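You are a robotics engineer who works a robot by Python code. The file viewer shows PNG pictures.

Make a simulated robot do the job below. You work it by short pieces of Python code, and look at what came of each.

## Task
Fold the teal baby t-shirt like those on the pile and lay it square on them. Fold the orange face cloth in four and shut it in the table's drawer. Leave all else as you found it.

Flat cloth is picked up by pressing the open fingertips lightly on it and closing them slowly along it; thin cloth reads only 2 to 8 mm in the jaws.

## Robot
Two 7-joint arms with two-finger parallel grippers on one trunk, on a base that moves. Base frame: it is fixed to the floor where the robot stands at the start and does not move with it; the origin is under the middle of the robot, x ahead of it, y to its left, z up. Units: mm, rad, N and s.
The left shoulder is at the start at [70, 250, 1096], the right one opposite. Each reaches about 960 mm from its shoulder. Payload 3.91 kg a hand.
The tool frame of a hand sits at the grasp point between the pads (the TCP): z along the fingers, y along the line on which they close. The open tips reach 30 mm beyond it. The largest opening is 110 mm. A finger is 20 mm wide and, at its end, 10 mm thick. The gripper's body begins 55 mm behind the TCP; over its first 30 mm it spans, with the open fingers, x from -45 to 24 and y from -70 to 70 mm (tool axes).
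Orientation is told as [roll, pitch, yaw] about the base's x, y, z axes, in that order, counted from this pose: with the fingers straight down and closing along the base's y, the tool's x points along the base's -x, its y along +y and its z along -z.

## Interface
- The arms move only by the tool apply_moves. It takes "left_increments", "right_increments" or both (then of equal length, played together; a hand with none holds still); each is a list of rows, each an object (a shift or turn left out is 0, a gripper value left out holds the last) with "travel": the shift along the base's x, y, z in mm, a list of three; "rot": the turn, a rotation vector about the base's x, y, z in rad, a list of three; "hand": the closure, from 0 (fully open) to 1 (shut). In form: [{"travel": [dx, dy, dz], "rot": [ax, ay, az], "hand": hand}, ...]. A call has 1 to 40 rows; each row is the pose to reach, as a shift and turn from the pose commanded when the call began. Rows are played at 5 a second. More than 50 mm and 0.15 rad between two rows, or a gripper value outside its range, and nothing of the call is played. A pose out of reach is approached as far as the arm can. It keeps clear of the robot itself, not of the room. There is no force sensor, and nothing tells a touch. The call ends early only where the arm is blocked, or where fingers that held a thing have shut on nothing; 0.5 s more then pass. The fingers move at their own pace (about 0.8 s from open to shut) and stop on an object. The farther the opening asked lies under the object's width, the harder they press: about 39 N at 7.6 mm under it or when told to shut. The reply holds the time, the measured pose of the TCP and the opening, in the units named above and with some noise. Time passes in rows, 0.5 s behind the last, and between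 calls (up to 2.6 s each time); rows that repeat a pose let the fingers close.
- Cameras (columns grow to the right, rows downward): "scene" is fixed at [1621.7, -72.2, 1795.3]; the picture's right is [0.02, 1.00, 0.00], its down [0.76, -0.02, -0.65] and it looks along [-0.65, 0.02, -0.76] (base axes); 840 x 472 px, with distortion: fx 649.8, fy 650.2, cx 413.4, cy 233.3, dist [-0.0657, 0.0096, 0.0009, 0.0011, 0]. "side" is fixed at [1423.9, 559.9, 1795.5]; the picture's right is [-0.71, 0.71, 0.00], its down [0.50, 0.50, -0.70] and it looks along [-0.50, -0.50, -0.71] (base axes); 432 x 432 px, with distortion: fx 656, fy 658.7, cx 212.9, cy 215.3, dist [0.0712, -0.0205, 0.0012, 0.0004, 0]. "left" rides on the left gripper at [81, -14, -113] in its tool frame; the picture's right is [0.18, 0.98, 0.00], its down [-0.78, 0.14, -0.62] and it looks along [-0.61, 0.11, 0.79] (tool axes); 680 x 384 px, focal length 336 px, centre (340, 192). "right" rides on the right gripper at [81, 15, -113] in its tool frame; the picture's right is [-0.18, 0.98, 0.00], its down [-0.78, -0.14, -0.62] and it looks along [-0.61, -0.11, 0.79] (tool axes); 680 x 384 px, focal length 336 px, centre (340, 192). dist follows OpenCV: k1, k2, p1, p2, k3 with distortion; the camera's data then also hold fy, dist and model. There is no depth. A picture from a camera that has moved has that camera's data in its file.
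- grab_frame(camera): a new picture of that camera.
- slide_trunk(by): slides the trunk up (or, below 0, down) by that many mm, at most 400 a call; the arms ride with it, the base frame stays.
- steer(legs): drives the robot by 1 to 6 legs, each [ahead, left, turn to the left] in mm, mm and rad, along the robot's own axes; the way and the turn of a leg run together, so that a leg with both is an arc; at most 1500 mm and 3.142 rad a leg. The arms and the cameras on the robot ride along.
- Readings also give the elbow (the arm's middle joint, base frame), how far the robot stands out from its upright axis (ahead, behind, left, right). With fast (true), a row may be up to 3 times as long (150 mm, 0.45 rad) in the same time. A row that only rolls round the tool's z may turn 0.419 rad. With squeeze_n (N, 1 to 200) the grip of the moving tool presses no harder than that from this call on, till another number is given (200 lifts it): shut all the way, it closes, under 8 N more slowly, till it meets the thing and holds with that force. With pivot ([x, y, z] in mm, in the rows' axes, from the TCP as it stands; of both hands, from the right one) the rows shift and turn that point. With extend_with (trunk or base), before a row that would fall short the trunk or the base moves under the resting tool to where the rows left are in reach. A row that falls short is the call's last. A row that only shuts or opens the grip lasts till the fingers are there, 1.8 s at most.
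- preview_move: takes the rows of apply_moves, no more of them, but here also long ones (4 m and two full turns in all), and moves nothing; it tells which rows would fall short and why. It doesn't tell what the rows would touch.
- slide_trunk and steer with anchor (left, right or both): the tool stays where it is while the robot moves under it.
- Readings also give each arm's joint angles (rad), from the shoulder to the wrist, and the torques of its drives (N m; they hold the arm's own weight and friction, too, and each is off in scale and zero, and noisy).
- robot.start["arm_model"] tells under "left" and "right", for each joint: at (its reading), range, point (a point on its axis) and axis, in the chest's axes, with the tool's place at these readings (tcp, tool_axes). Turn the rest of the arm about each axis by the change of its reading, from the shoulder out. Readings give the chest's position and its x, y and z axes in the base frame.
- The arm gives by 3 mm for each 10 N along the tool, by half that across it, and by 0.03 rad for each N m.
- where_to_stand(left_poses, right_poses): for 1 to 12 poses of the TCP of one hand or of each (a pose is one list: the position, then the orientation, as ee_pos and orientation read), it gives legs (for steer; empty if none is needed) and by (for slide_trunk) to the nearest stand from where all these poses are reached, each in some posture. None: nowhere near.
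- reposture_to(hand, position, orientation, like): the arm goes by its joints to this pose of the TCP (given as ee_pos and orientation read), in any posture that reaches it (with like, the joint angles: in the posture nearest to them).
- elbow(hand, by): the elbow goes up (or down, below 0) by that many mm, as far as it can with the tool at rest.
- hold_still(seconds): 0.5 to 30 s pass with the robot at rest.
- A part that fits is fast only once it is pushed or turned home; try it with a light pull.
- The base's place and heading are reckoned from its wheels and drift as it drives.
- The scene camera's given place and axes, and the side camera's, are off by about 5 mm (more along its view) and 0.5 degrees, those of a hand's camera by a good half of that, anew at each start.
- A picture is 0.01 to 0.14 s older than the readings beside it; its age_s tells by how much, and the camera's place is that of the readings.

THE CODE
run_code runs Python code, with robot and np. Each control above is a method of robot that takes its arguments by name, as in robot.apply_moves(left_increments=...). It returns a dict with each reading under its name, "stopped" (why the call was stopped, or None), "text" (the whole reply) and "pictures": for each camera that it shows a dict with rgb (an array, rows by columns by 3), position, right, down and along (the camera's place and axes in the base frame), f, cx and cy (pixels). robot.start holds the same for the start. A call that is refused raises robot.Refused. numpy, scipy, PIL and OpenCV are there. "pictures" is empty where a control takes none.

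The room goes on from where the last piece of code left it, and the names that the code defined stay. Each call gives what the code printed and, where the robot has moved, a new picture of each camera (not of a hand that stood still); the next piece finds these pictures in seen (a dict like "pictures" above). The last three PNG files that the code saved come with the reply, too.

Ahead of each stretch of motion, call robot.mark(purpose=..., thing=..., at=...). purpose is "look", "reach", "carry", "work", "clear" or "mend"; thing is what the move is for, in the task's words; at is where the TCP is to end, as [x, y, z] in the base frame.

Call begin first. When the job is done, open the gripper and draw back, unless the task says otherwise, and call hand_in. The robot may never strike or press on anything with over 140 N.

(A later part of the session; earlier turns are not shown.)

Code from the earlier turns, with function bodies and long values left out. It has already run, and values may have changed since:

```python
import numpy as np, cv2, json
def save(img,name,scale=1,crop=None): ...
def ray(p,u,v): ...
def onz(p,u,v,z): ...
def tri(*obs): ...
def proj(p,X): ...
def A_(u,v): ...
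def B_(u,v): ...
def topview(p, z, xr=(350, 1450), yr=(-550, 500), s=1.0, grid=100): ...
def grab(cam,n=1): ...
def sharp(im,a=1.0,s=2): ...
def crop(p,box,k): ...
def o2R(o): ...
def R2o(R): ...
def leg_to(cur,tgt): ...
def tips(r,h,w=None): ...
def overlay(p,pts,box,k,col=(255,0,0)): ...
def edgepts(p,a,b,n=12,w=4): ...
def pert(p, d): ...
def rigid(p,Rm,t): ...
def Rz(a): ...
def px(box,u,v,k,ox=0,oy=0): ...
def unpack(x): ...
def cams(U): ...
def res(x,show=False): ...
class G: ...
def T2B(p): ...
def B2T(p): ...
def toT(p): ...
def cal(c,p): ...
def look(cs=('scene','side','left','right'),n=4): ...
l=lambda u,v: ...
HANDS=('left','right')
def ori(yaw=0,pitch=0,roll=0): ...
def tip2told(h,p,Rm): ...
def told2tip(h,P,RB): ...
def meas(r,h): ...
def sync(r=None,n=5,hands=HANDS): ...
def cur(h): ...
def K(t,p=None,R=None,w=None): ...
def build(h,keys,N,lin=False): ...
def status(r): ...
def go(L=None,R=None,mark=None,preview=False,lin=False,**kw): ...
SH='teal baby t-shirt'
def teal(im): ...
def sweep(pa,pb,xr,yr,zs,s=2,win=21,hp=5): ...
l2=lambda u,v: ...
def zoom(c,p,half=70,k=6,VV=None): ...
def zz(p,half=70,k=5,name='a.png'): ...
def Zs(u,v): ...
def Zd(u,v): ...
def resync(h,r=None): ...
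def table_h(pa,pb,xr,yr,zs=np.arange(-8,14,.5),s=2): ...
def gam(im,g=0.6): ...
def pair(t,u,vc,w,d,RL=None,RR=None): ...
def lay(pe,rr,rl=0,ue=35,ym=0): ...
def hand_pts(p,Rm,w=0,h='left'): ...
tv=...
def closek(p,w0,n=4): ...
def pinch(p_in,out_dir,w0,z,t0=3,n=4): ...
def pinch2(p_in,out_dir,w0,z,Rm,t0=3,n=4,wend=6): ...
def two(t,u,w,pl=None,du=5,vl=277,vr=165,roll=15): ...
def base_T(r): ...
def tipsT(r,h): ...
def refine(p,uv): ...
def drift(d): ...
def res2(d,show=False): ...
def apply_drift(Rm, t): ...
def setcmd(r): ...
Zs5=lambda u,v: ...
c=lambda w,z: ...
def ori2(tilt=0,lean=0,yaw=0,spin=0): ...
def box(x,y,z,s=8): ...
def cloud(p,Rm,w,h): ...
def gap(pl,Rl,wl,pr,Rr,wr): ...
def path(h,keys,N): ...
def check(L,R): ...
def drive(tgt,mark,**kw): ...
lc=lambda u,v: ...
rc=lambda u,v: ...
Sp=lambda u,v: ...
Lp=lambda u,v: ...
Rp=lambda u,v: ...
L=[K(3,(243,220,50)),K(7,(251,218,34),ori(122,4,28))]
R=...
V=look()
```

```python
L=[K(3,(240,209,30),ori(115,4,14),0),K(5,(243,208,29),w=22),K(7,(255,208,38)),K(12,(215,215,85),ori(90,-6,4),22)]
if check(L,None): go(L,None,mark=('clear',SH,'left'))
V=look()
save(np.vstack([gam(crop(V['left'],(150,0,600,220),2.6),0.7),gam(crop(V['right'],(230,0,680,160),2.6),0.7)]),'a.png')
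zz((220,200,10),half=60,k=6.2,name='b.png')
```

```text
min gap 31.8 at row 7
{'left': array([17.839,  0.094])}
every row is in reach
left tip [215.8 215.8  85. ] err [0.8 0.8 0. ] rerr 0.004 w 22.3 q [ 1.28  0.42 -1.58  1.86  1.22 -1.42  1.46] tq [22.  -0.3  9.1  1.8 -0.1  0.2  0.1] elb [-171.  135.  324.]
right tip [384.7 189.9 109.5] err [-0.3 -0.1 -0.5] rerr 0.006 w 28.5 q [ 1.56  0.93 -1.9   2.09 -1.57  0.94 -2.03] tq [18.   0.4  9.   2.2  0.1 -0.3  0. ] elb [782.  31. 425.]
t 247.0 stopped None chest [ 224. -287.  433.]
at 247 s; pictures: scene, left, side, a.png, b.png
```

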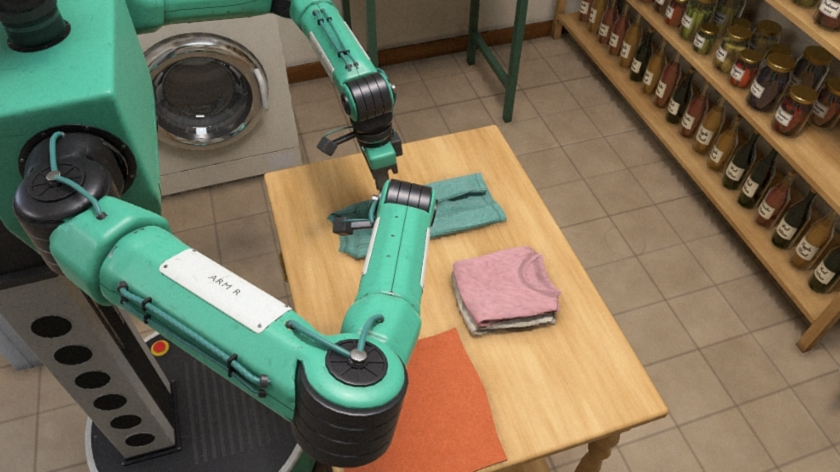

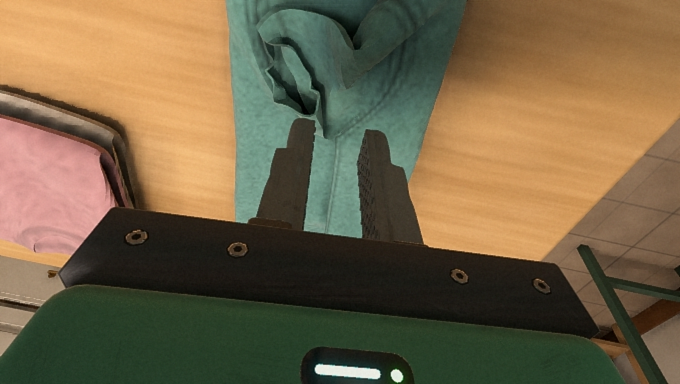

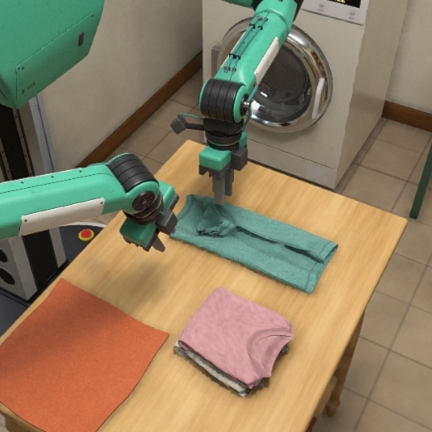

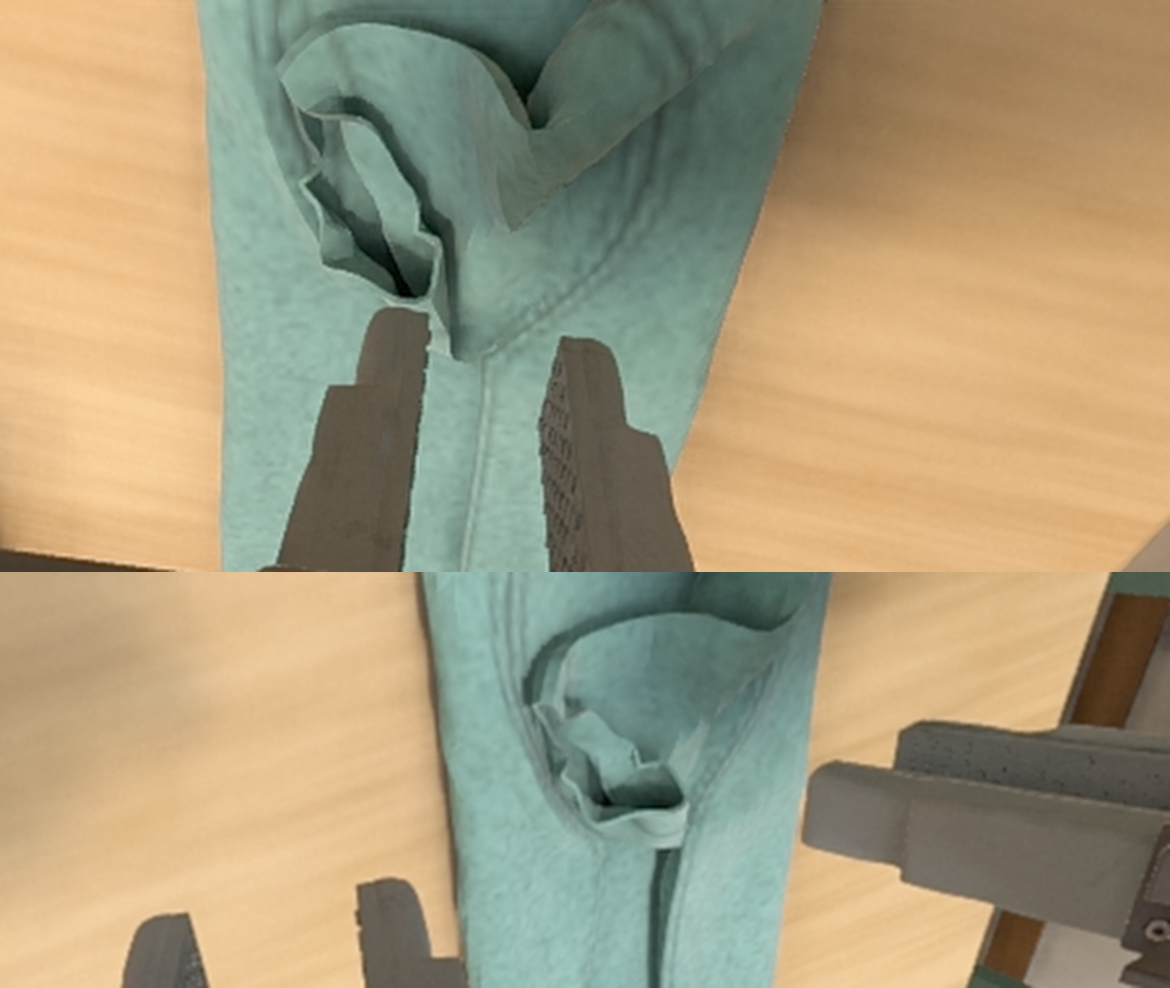

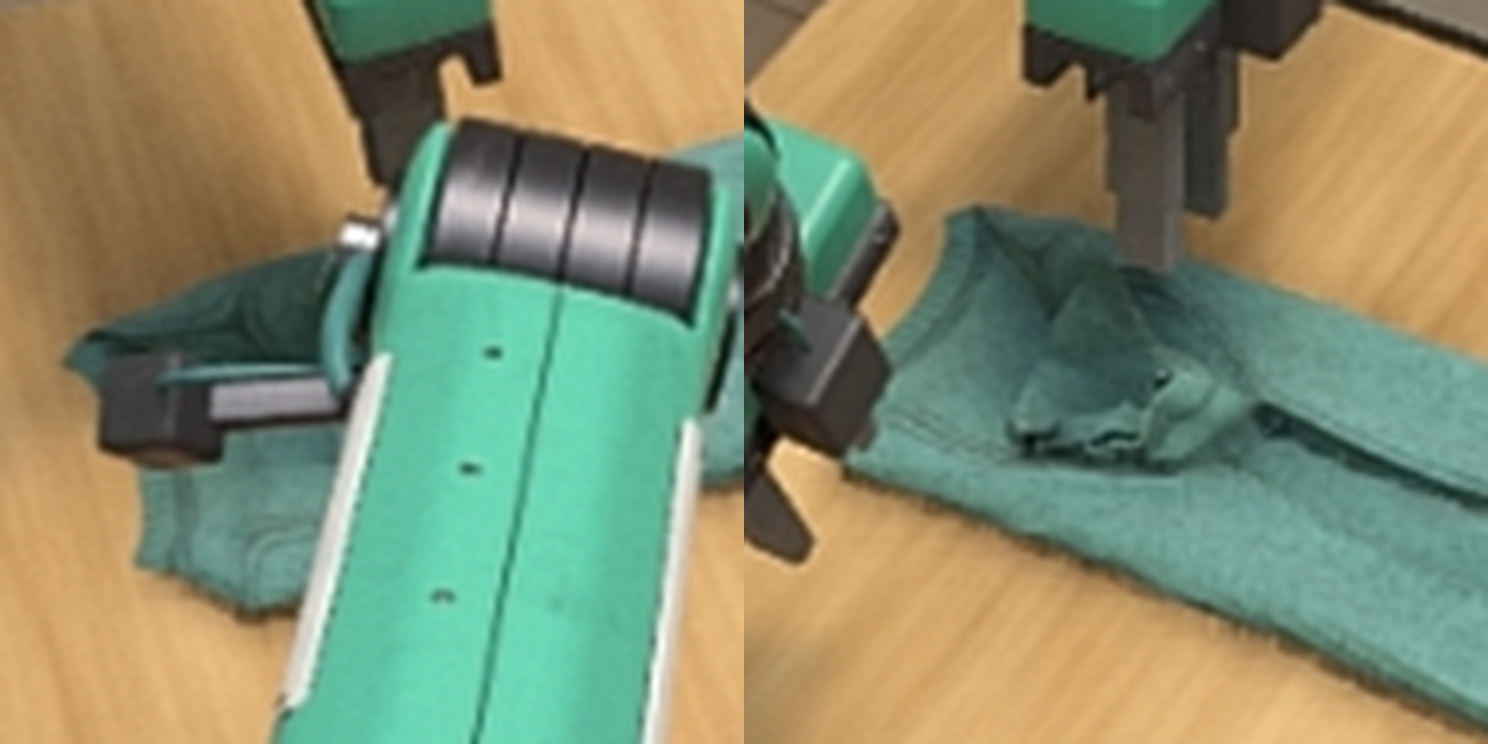

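```python
Lp=lambda u,v:(V['left'],*px((150,0),u,v,2.6));Rp=lambda u,v:(V['right'],*px((230,0),u,v,2.6,0,572))
print('kink',tri(Lp(535,128),Rp(775,630)),tri(Lp(535,128),Rp(775,630),Zd(1100,262)))
print('base',tri(Lp(510,230),Rp(720,715)))
print('cuff top',tri(Lp(278,75),Rp(535,705)),'cuff und',tri(Lp(438,237),Rp(685,798)),'armpit',tri(Lp(480,357),Rp(685,848)))
print('neck',tri(Zs(65,358),Zd(948,215)),'shfold',tri(Zs(100,332),Zd(980,207)))
```

```text
kink (array([216.3, 184.2,  50.6]), [1.7, 1.7]) (array([214.6, 185.2,  51. ]), [3.2, 1.5, 3.3])
base (array([217.2, 210.4,  36. ]), [0.6, 0.6])
cuff top (array([273.6, 193.2,  24.8]), [1.3, 1.3]) cuff und (array([233.6, 221.9,  40.3]), [8.0, 8.0]) armpit (array([218.5, 253.1,  27.3]), [3.2, 3.2])
neck (array([177.9, 105.2,   7.8]), [0.2, 0.2]) shfold (array([177. , 117.9,  16.1]), [0.4, 0.4])
at 247 s; pictures: none, as the robot has not moved
```

```python
L=[K(3,(218,208,46),ori(90,0,0),2),K(5,(214,190,31)),K(8,(200,163,22)),K(11,(181,140,20)),K(13,(172,136,38)),K(17,(150,165,95),ori(90,-8,0))]
if check(L,None): go(L,None,mark=('mend',SH,'left'))
V=look()
save(np.vstack([gam(crop(V['left'],(100,0,550,220),2.6),0.7),gam(crop(V['right'],(230,0,680,160),2.6),0.7)]),'a.png')
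zz((220,200,10),half=60,k=6.2,name='b.png')
```

```text
min gap 63.3 at row 3
{'left': array([22.653,  0.042])}
every row is in reach
left tip [150.1 165.7  95. ] err [ 0.1  0.7 -0. ] rerr 0.004 w 0.0 q [ 1.26  0.62 -1.57  2.06  1.28 -1.4   1.45] tq [20.8  0.8  8.2  0.4 -0.1  0.   0.2] elb [-243.   99.  332.]
right tip [384.4 189.9 109.6] err [-0.6 -0.1 -0.4] rerr 0.006 w 28.5 q [ 1.56  0.93 -1.9   2.09 -1.57  0.94 -2.03] tq [17.8  0.2  8.9  2.   0.1 -0.3  0. ] elb [782.  32. 425.]
t 250.9 stopped None chest [ 223. -288.  434.]
at 251 s; pictures: scene, left, side, a.png, b.png
```

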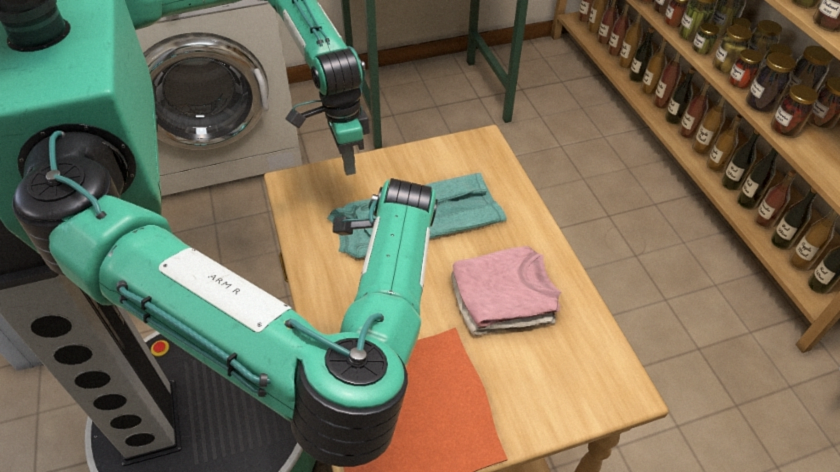

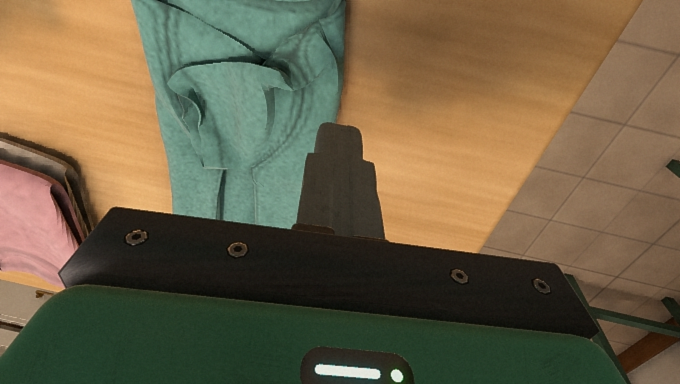

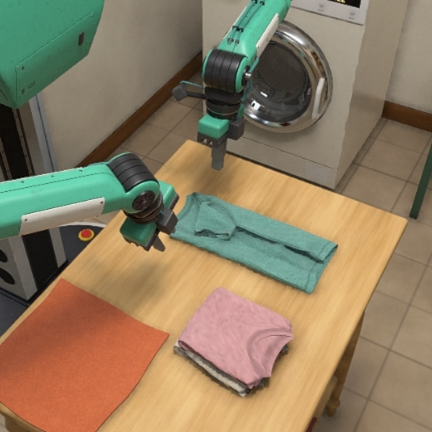

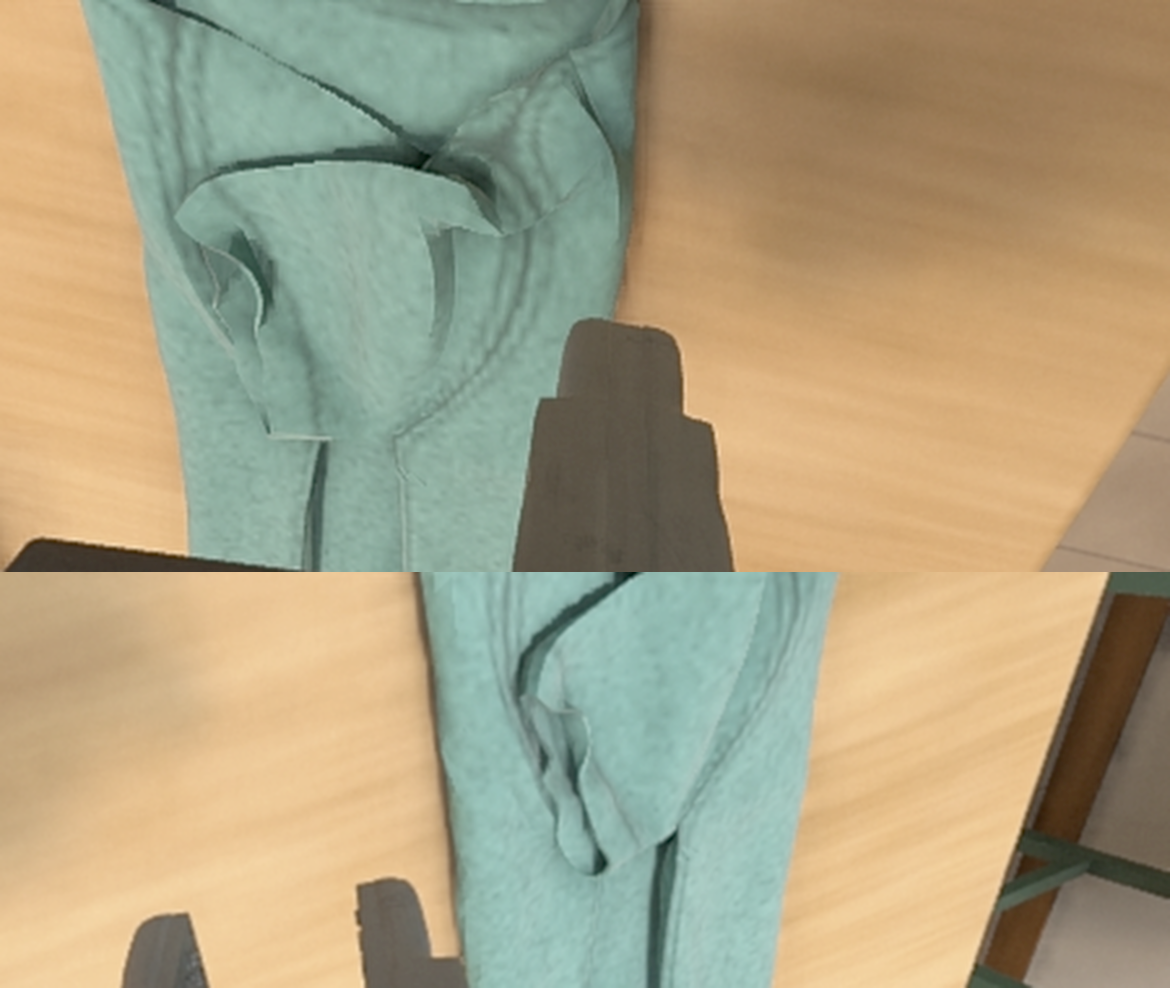

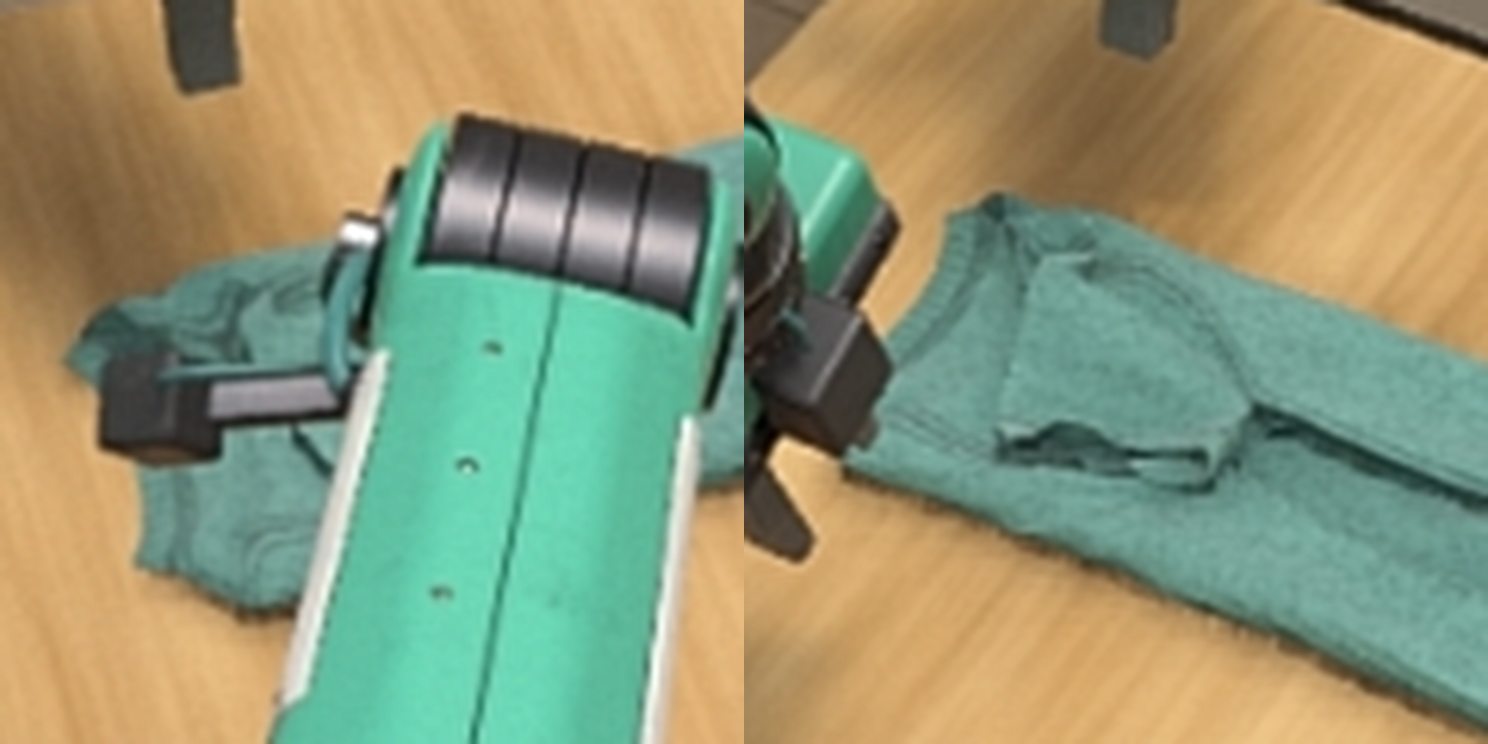

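```python
tv(('side','left'),z=12,xr=(100,360),yr=(70,480),s=1.85,name='c.png')
print('pleat',tri(Lp2(500,235),Zd(1090,258))) if 'Lp2' in globals() else None
Lp=lambda u,v:(V['left'],*px((100,0),u,v,2.6))
print('pleat',tri(Lp(500,235),Zd(1090,258)),'cufftop',tri(Lp(178,215),Zd(1000,435)),'shfold',tri(Zs(100,312),Zd(998,195)))
print([onz(*Lp(*q),12).round() for q in [(638,5),(635,150),(620,300),(85,5),(145,250),(188,520)]])
```

```text
pleat (array([189. , 171.3,  28. ]), [1.6, 1.6]) cufftop (array([274.5, 186.5,  26.1]), [1.7, 1.7]) shfold (array([168. , 119.9,  15.6]), [0.3, 0.3])
[array([165., 118.,  12.]), array([160., 150.,  12.]), array([156., 190.,  12.]), array([299., 146.,  12.]), array([294., 208.,  12.]), array([293., 310.,  12.])]
at 251 s; pictures: c.png
```

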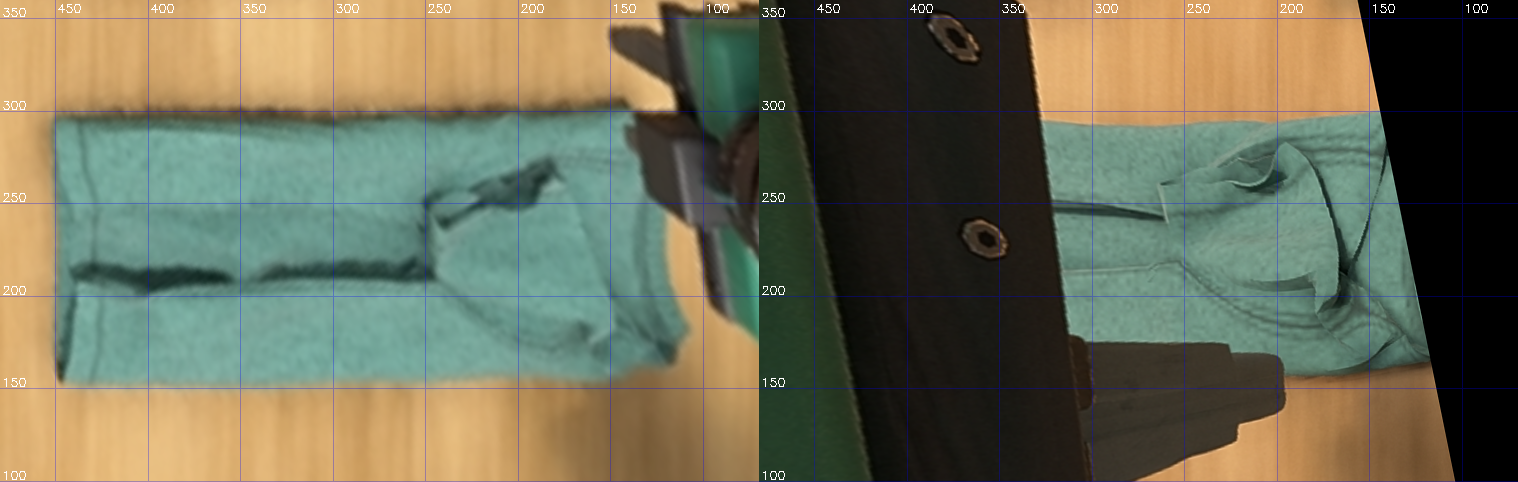

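```python
for h in HANDS: print(h,[np.round(j['range'],2).tolist() for j in robot.start['arm_model'][h]['joints']] if 'joints' in robot.start['arm_model'][h] else robot.start['arm_model'][h].keys())
for tilt in (-16,-10):
  for yl in (0,180):
    RL=ori(yl,-14,tilt);RR=ori(0,14,tilt)
    L=[K(16,(168,440,60),RL,40),K(20,(168,445,9))];R=[K(16,(279,440,60),RR,40),K(20,(279,445,9))]
    print('tilt',tilt,'yawL',yl);check(L,R)
```

```text
left dict_keys(['at', 'range', 'point', 'axis', 'slides', 'tcp', 'tool_axes'])
right dict_keys(['at', 'range', 'point', 'axis', 'slides', 'tcp', 'tool_axes'])
tilt -16 yawL 0
min gap 35.2 at row 17
{'left': array([25.943,  0.096]), 'right': array([25.795,  0.105])}
every row is in reach
tilt -16 yawL 180
min gap 0.4 at row 15
{'left': array([25.926,  0.103]), 'right': array([25.795,  0.105])}
every row is in reach
tilt -10 yawL 0
min gap 35.2 at row 17
{'left': array([25.735,  0.097]), 'right': array([25.6  ,  0.102])}
every row is in reach
tilt -10 yawL 180
min gap 0.5 at row 15
{'left': array([25.715,  0.101]), 'right': array([25.6  ,  0.102])}
every row is in reach
at 251 s; pictures: scene, side
```

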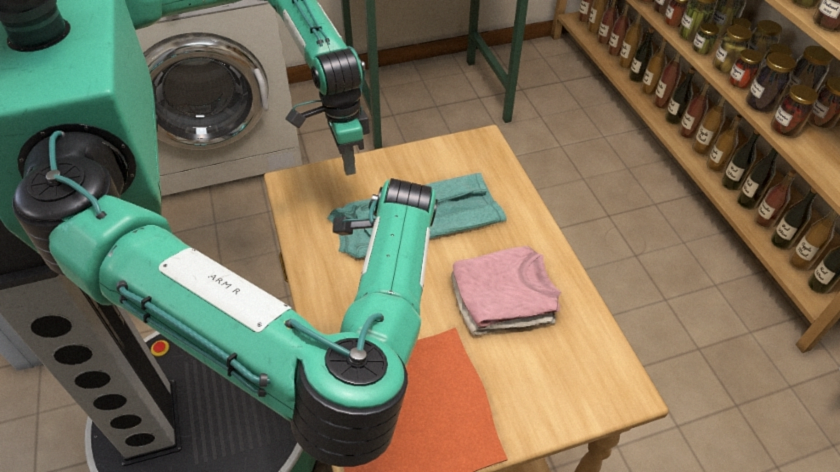

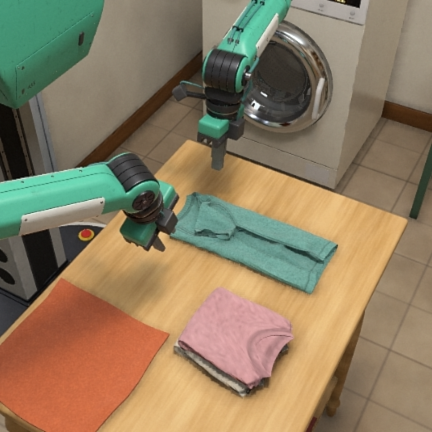

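```python
RL=ori(0,-14,-16);RR=ori(0,14,-16)
L=[K(14,(168,452,55),RL,42)];R=[K(14,(279,452,55),RR,42)]
if check(L,R): go(L,R,mark=('reach',SH,'left'))
V=look()
save(np.vstack([V['left']['rgb'],V['right']['rgb']]),'a.png')
```

```text
min gap 35.5 at row 14
{'left': array([31.541,  0.11 ]), 'right': array([31.349,  0.12 ])}
every row is in reach
left tip [168.1 455.9  53.4] err [ 0.1  3.9 -1.6] rerr 0.002 w 42.1 q [ 1.32 -0.03 -1.44  0.34  1.68 -1.55 -1.2 ] tq [30.7  0.1  3.5  0.9  0.2 -0.1  0.4] elb [  4. 165. 336.]
right tip [277.7 454.3  54.7] err [-1.3  2.3 -0.3] rerr 0.004 w 40.5 q [ 1.39 -0.   -1.8   0.4  -1.09  1.48 -1.19] tq [30.2 -0.9  3.9 -0.5  0.2  0.1 -0. ] elb [451. 171. 357.]
t 254.3 stopped None chest [ 223. -286.  433.]
at 254 s; pictures: scene, right, left, side, a.png
```

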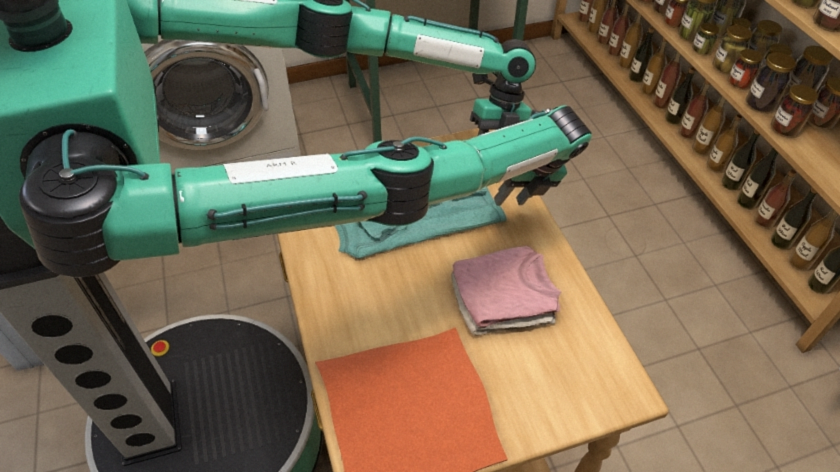

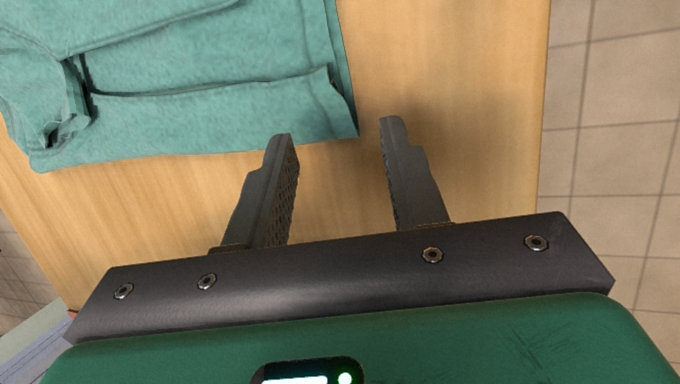

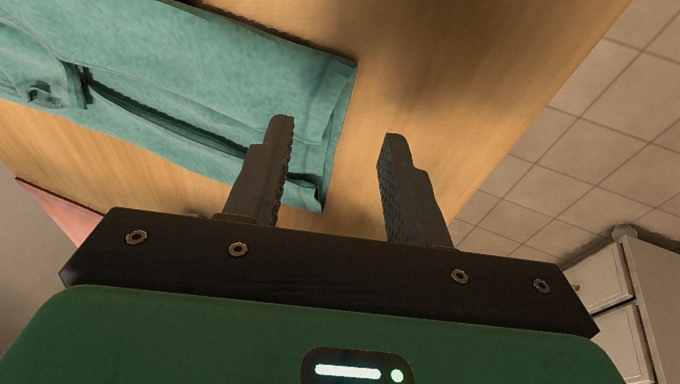

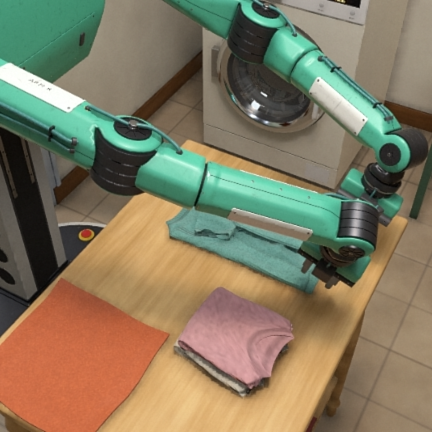

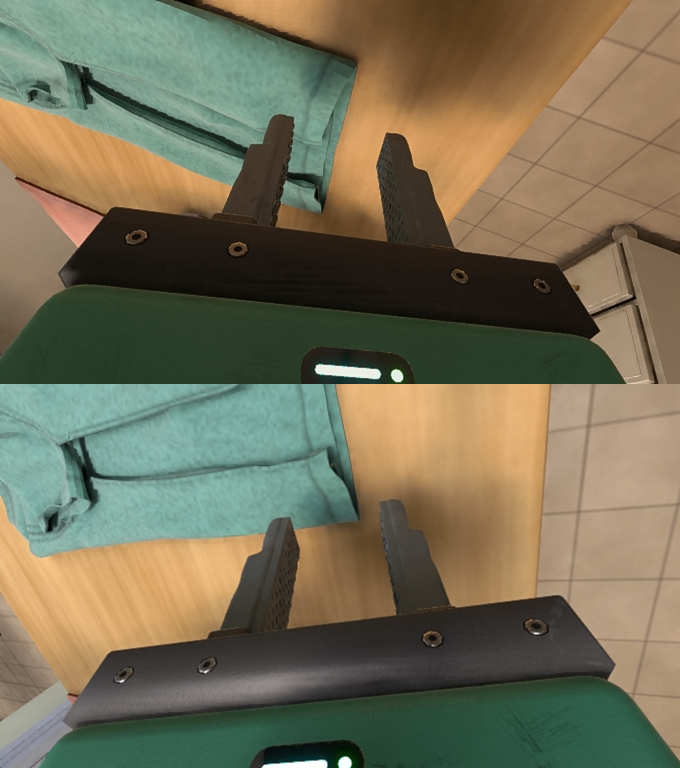

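```python
print('L corner',onz(V['left'],356,65,7).round(1),onz(V['left'],340,135,7).round(1),'flapL',onz(V['left'],322,142,15).round(1),'Rc',onz(V['left'],322,212,7).round(1))
print('R corner',onz(V['right'],359,136,7).round(1),onz(V['right'],336,3,7).round(1),'flapR',onz(V['right'],329,66,15).round(1),tri((V['right'],329,66),(V['left'],318,183)))
def hp(u,v_in,w0,z,Rm,t0):
    ks=pinch2((u,v_in),(0,0.96),w0,z,Rm,t0=t0);return ks
PL=hp(169,422,42,8.5,RL,4);PR=hp(277,424,42,8.5,RR,4)
def fold(u,lean,t0,vg):
    return [K(t0+3,(u,vg-8,55)),K(t0+7,(u,360,122)),K(t0+11,(u,275,143),ori(0,lean,0)),K(t0+15,(u,190,112)),K(t0+19,(u,143,42),ori(0,lean,14))]
check(PL+fold(169,-14,9,424),PR+fold(277,16,9,426))
```

```text
L corner [154.1 448.9   7. ] [205.1 449.6   7. ] flapL [209.  440.4  15. ] Rc [295.4 450.5   7. ]
R corner [288.4 450.1   7. ] [215.4 448.9   7. ] flapR [245.2 441.8  15. ] (array([244.9, 443.9,  19.4]), [0.4, 0.4])
min gap 33.3 at row 4
{'left': array([28.512,  0.031]), 'right': array([28.506,  0.031])}
every row is in reach
at 254 s; pictures: scene, side
```

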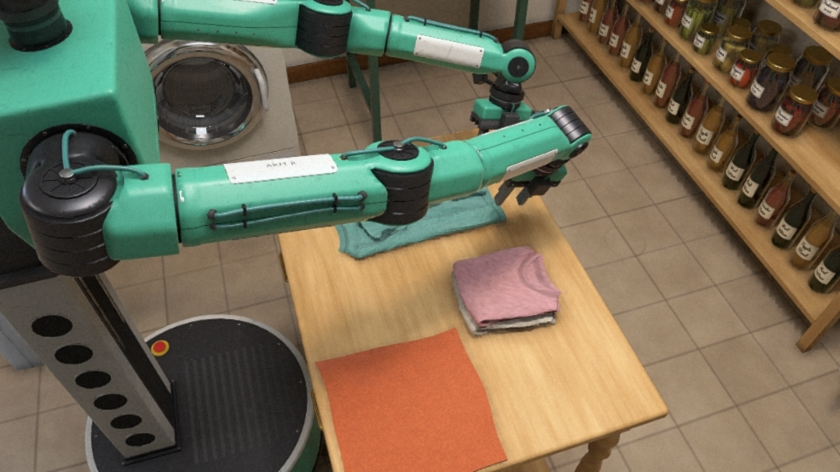

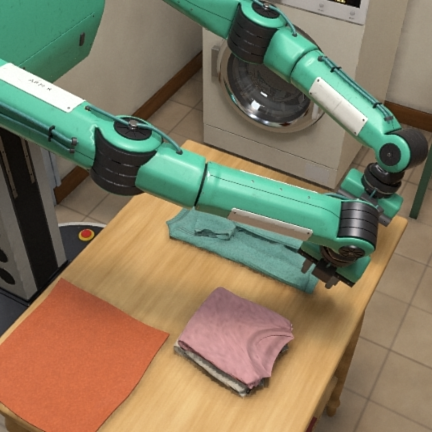

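```python
PL=hp(171,420,42,8.5,RL,4);PR=hp(275,421,42,8.5,RR,4)
if check(PL,PR): go(PL,PR,mark=('reach',SH,'left'))
V=look(('left','right'))
save(np.vstack([gam(crop(V['left'],(150,0,530,220),2.6),0.7),gam(crop(V['right'],(150,0,530,220),2.6),0.7)]),'a.png')
```

```text
min gap 29.9 at row 4
{'left': array([16.405,  0.   ]), 'right': array([16.362,  0.   ])}
every row is in reach
left tip [171.  424.5   9.4] err [-0.   2.5  0.9] rerr 0.007 w 1.6 q [ 1.24  0.09 -1.48  0.6   1.68 -1.45 -1.08] tq [24.6 -0.4  3.4  0.2  0.2 -0.6  0.2] elb [-43. 157. 307.]
right tip [274.5 426.4  12.1] err [-0.5  3.4  3.6] rerr 0.009 w 1.6 q [ 1.35  0.09 -1.82  0.61 -1.12  1.35 -1.09] tq [20.7 -1.6  3.5  1.5  0.4  1.2  0. ] elb [488. 167. 341.]
t 256.5 stopped None chest [ 223. -286.  434.]
at 257 s; pictures: scene, right, left, side, a.png
```

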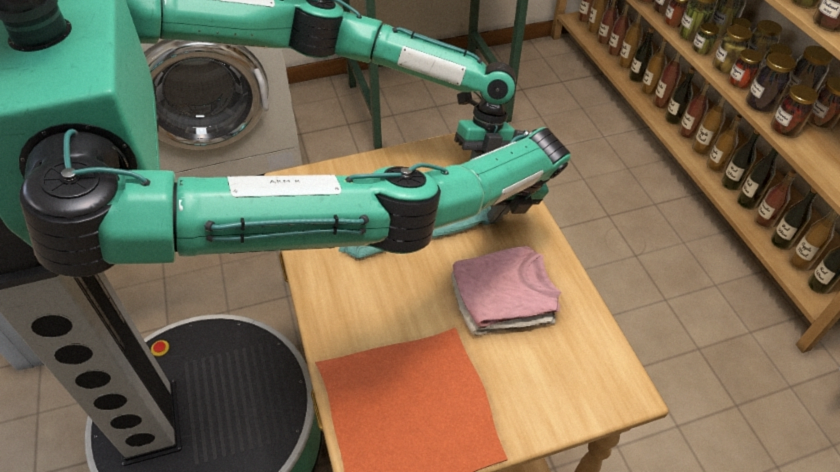

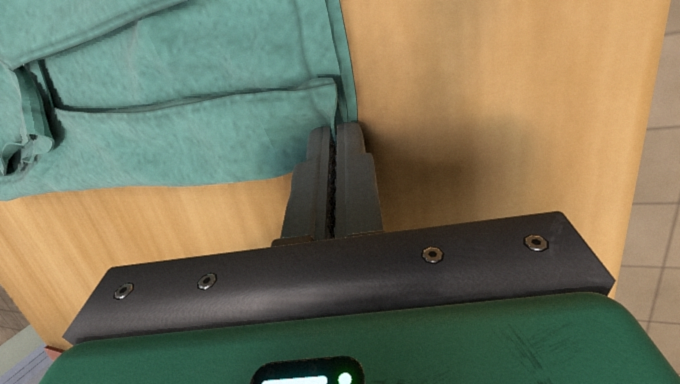

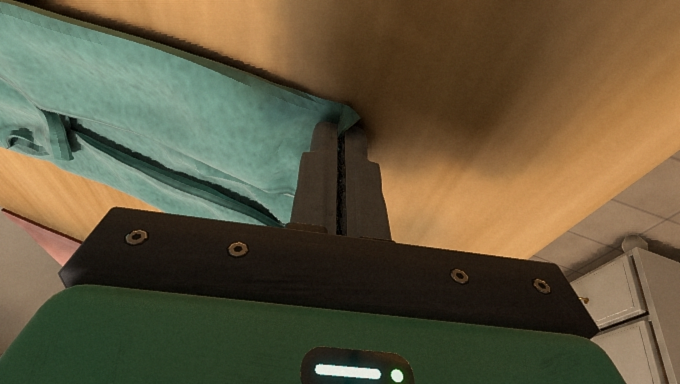

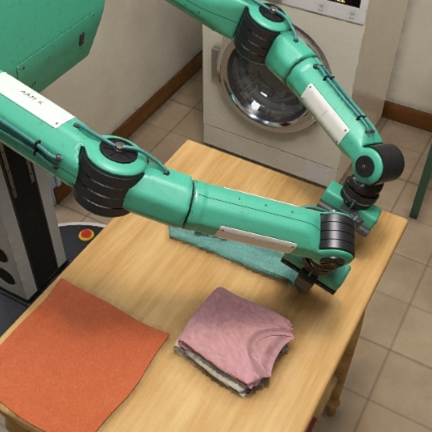

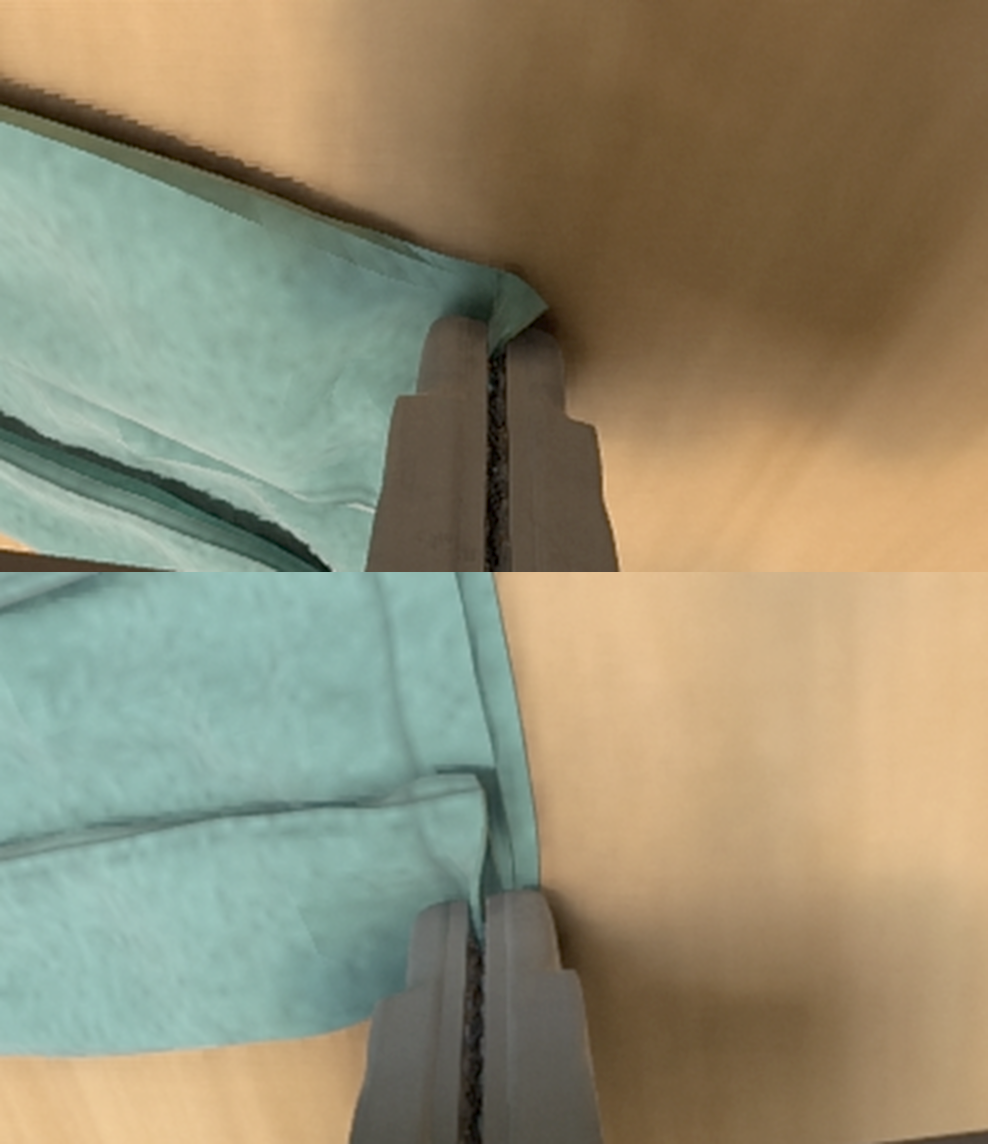

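```python
print(onz(V['right'],357,118,6).round(1),onz(V['right'],340,3,6).round(1),onz(V['left'],361,118,6).round(1))
def sp(u,vc,z,lean,w0=32):
    p=(u,vc,z)
    return [K(1,(u,423,14),w=10),K(3,(u,vc+6,24),w=w0),K(5,p,ori(0,lean,-3),w0),K(6,p,w=w0-5),K(10,p,w=12),K(11,p,w=0),K(12,p)]
PL=sp(171,409,7.5,-13);PR=sp(274,409,9.5,13)
if check(PL,PR): go(PL,PR,mark=('mend',SH,'left'))
V=look(('left','right'))
save(np.vstack([gam(crop(V['left'],(150,0,530,220),2.6),0.7),gam(crop(V['right'],(150,0,530,220),2.6),0.7)]),'a.png')
```

```text
[264.9 436.5   6. ] [216.8 437.2   6. ] [155.1 431.9   6. ]
min gap 26.0 at row 5
{'left': array([9.581, 0.046]), 'right': array([8.756, 0.046])}
every row is in reach
left tip [170.9 410.2   9.2] err [-0.1  1.2  1.7] rerr 0.004 w 4.1 q [ 1.23  0.27 -1.52  1.03  1.52 -1.24 -0.84] tq [26.1  1.3  6.   0.4 -0.   0.1  0.2] elb [-117.  146.  305.]
right tip [273.2 408.8  10.4] err [-0.8 -0.2  0.9] rerr 0.007 w 4.6 q [ 1.43  0.24 -1.92  1.04 -1.27  1.05 -0.85] tq [25.9  0.   7.  -0.2  0.  -0.  -0. ] elb [551. 166. 373.]
t 265.1 stopped None chest [ 223. -287.  434.]
at 265 s; pictures: scene, right, left, side, a.png
```

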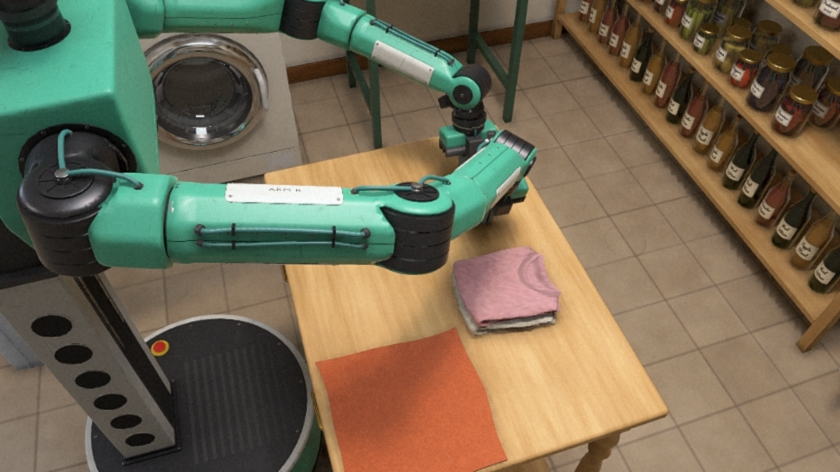

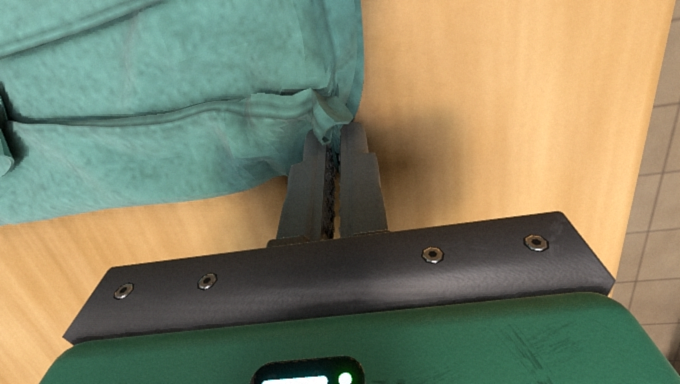

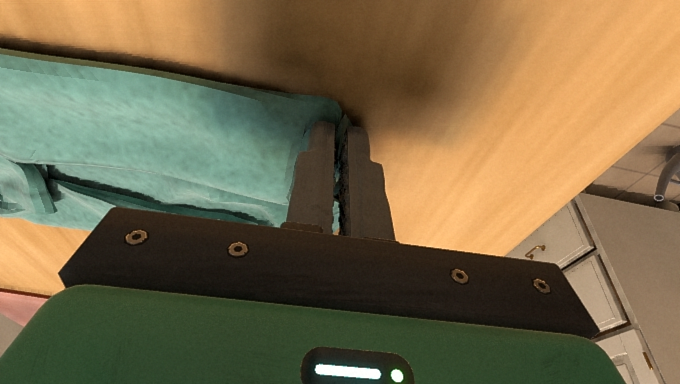

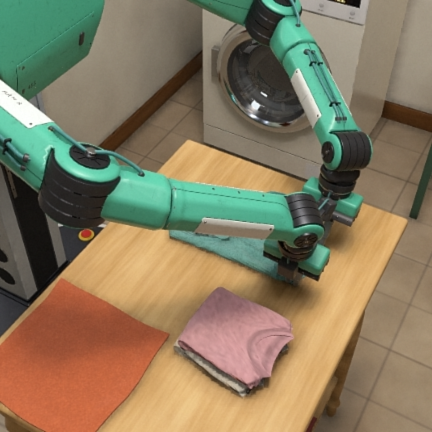

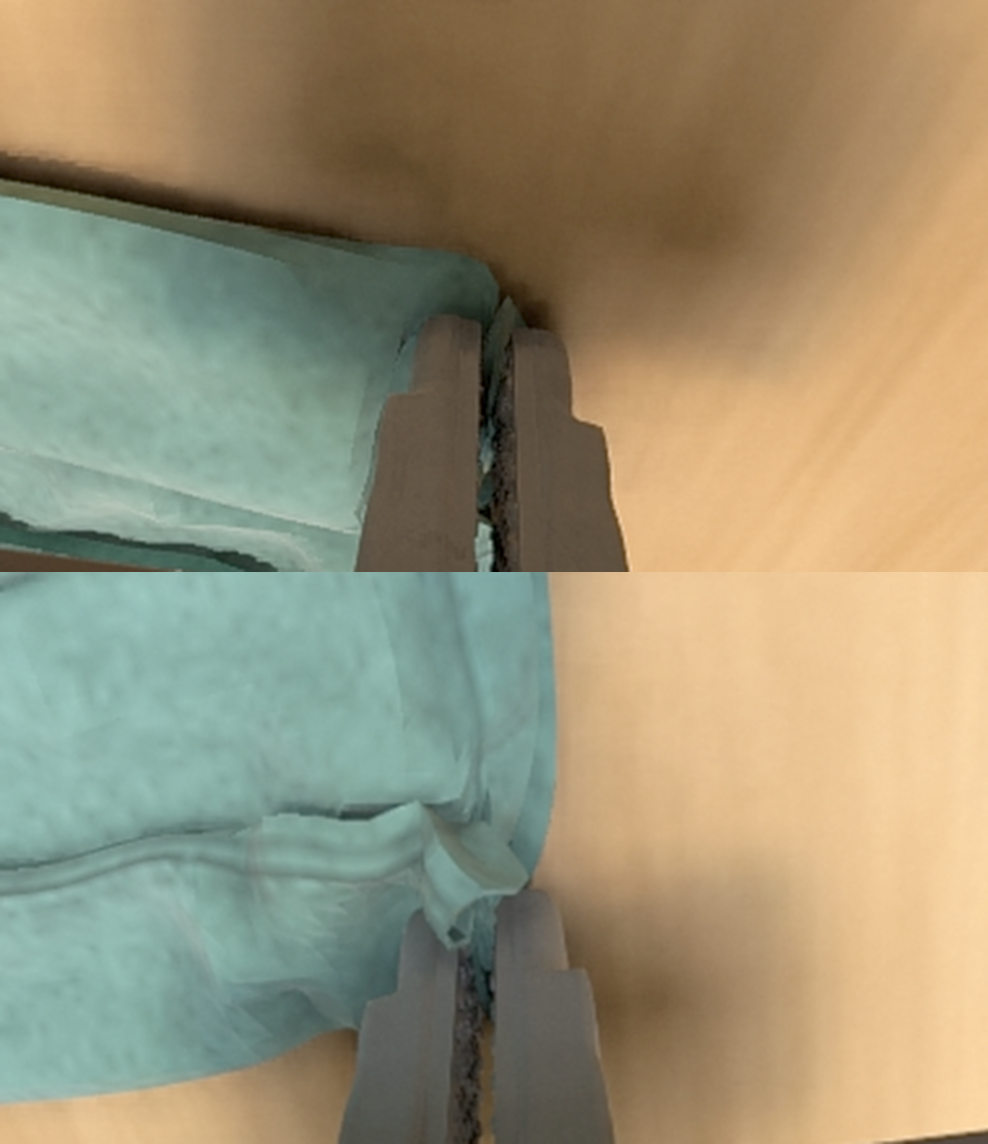

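```python
V=look()
zz((230,200,10),half=60,k=6.2,name='b.png')
tv(('scene','side'),z=10,xr=(100,360),yr=(50,460),s=1.85,name='c.png')
```

```text
at 265 s; pictures: b.png, c.png
```

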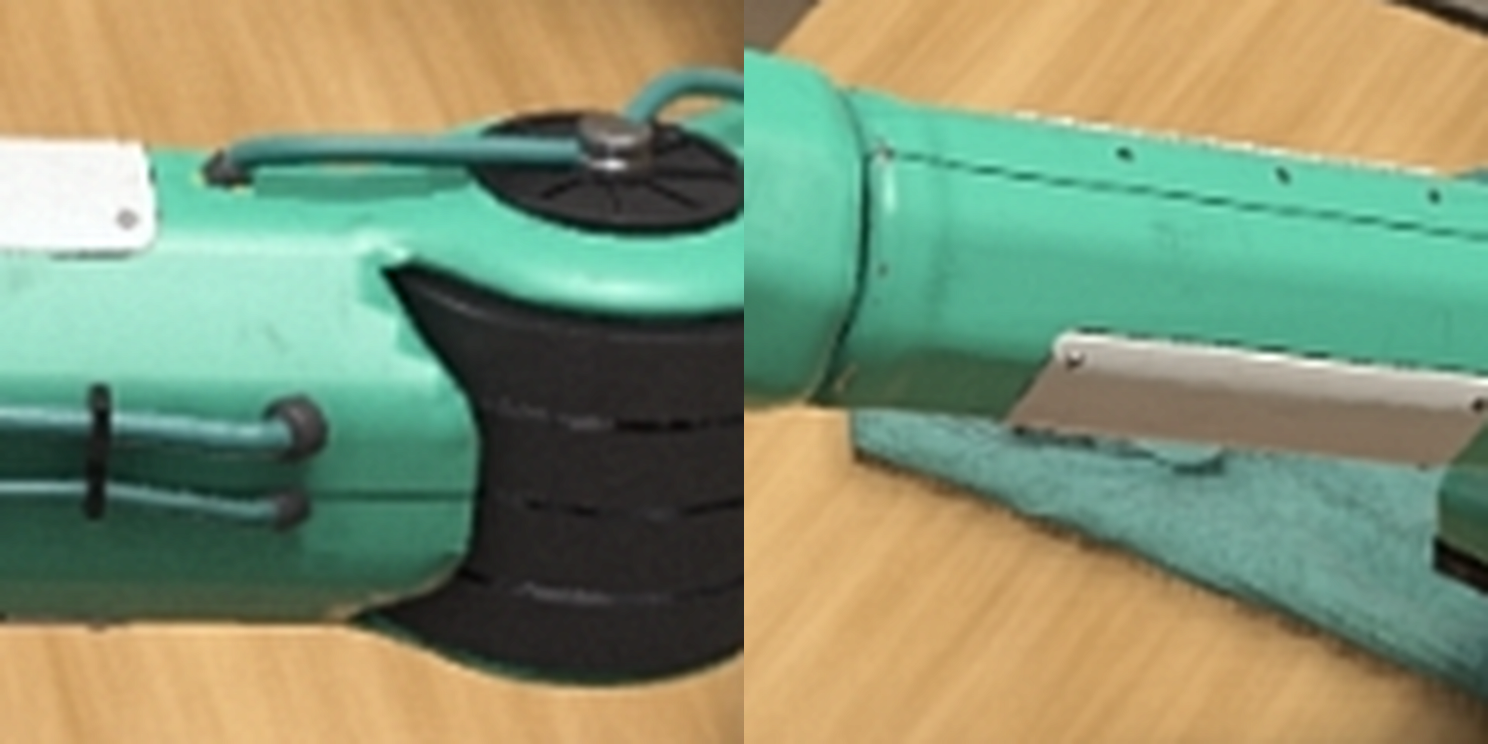

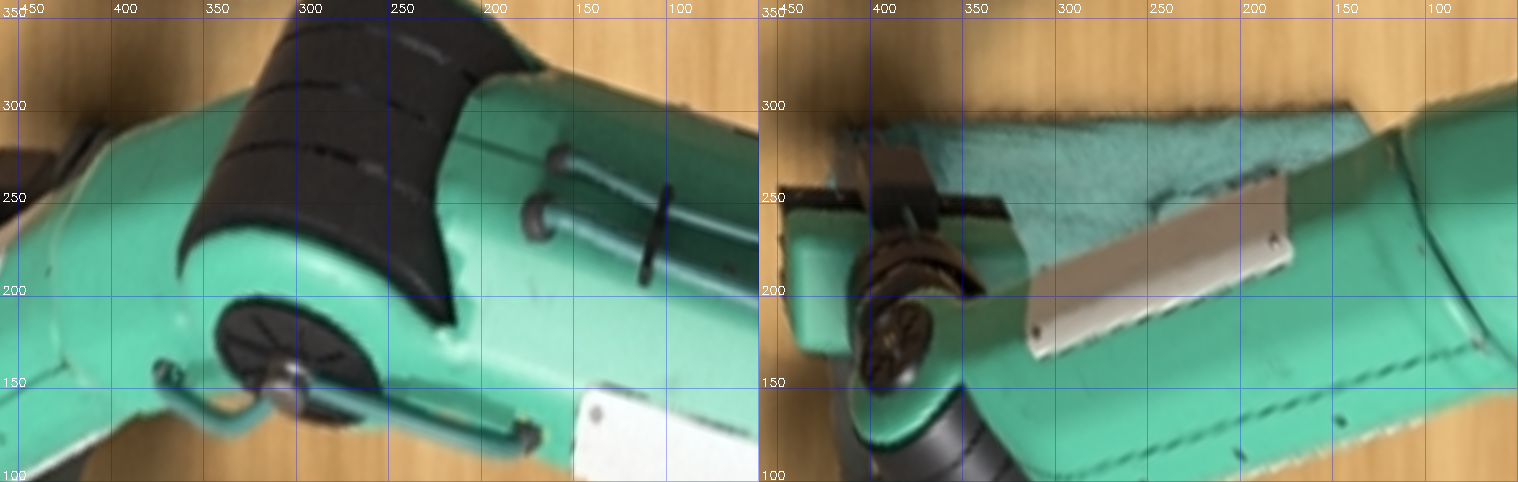

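```python
def fold(u,du,lean):
    return [K(3,(u+du*.3,402,52)),K(7,(u+du*.6,350,114)),K(11,(u+du,272,134),ori(0,lean,3)),K(15,(u+du,192,104)),K(19,(u+du,150,44),ori(0,lean,16))]
L=fold(171,3,-14);R=fold(274,7,16)
if check(L,R): go(L,R,mark=('work',SH,'left'))
V=look()
save(np.vstack([gam(V['left']['rgb'],0.8),gam(V['right']['rgb'],0.8)]),'a.png')
zz((230,200,10),half=60,k=6.2,name='b.png')
```

```text
min gap 26.7 at row 1
{'left': array([24.774,  0.028]), 'right': array([24.769,  0.028])}
every row is in reach
left tip [173.6 150.7  44. ] err [-0.4  0.7  0. ] rerr 0.004 w 3.9 q [ 1.18  0.62 -1.72  2.18  0.78 -1.22  0.08] tq [19.1  1.6  7.9  3.  -0.1  0.3  0.3] elb [-244.   87.  302.]
right tip [281.1 149.6  43.6] err [ 0.1 -0.4 -0.4] rerr 0.007 w 4.4 q [ 1.55  0.55 -2.14  2.2  -2.35  0.93  0.35] tq [19.5  0.9  7.5  3.3 -0.2 -0.2 -0. ] elb [666. 128. 416.]
t 270.1 stopped None chest [ 223. -288.  434.]
at 271 s; pictures: scene, right, left, side, a.png, b.png
```

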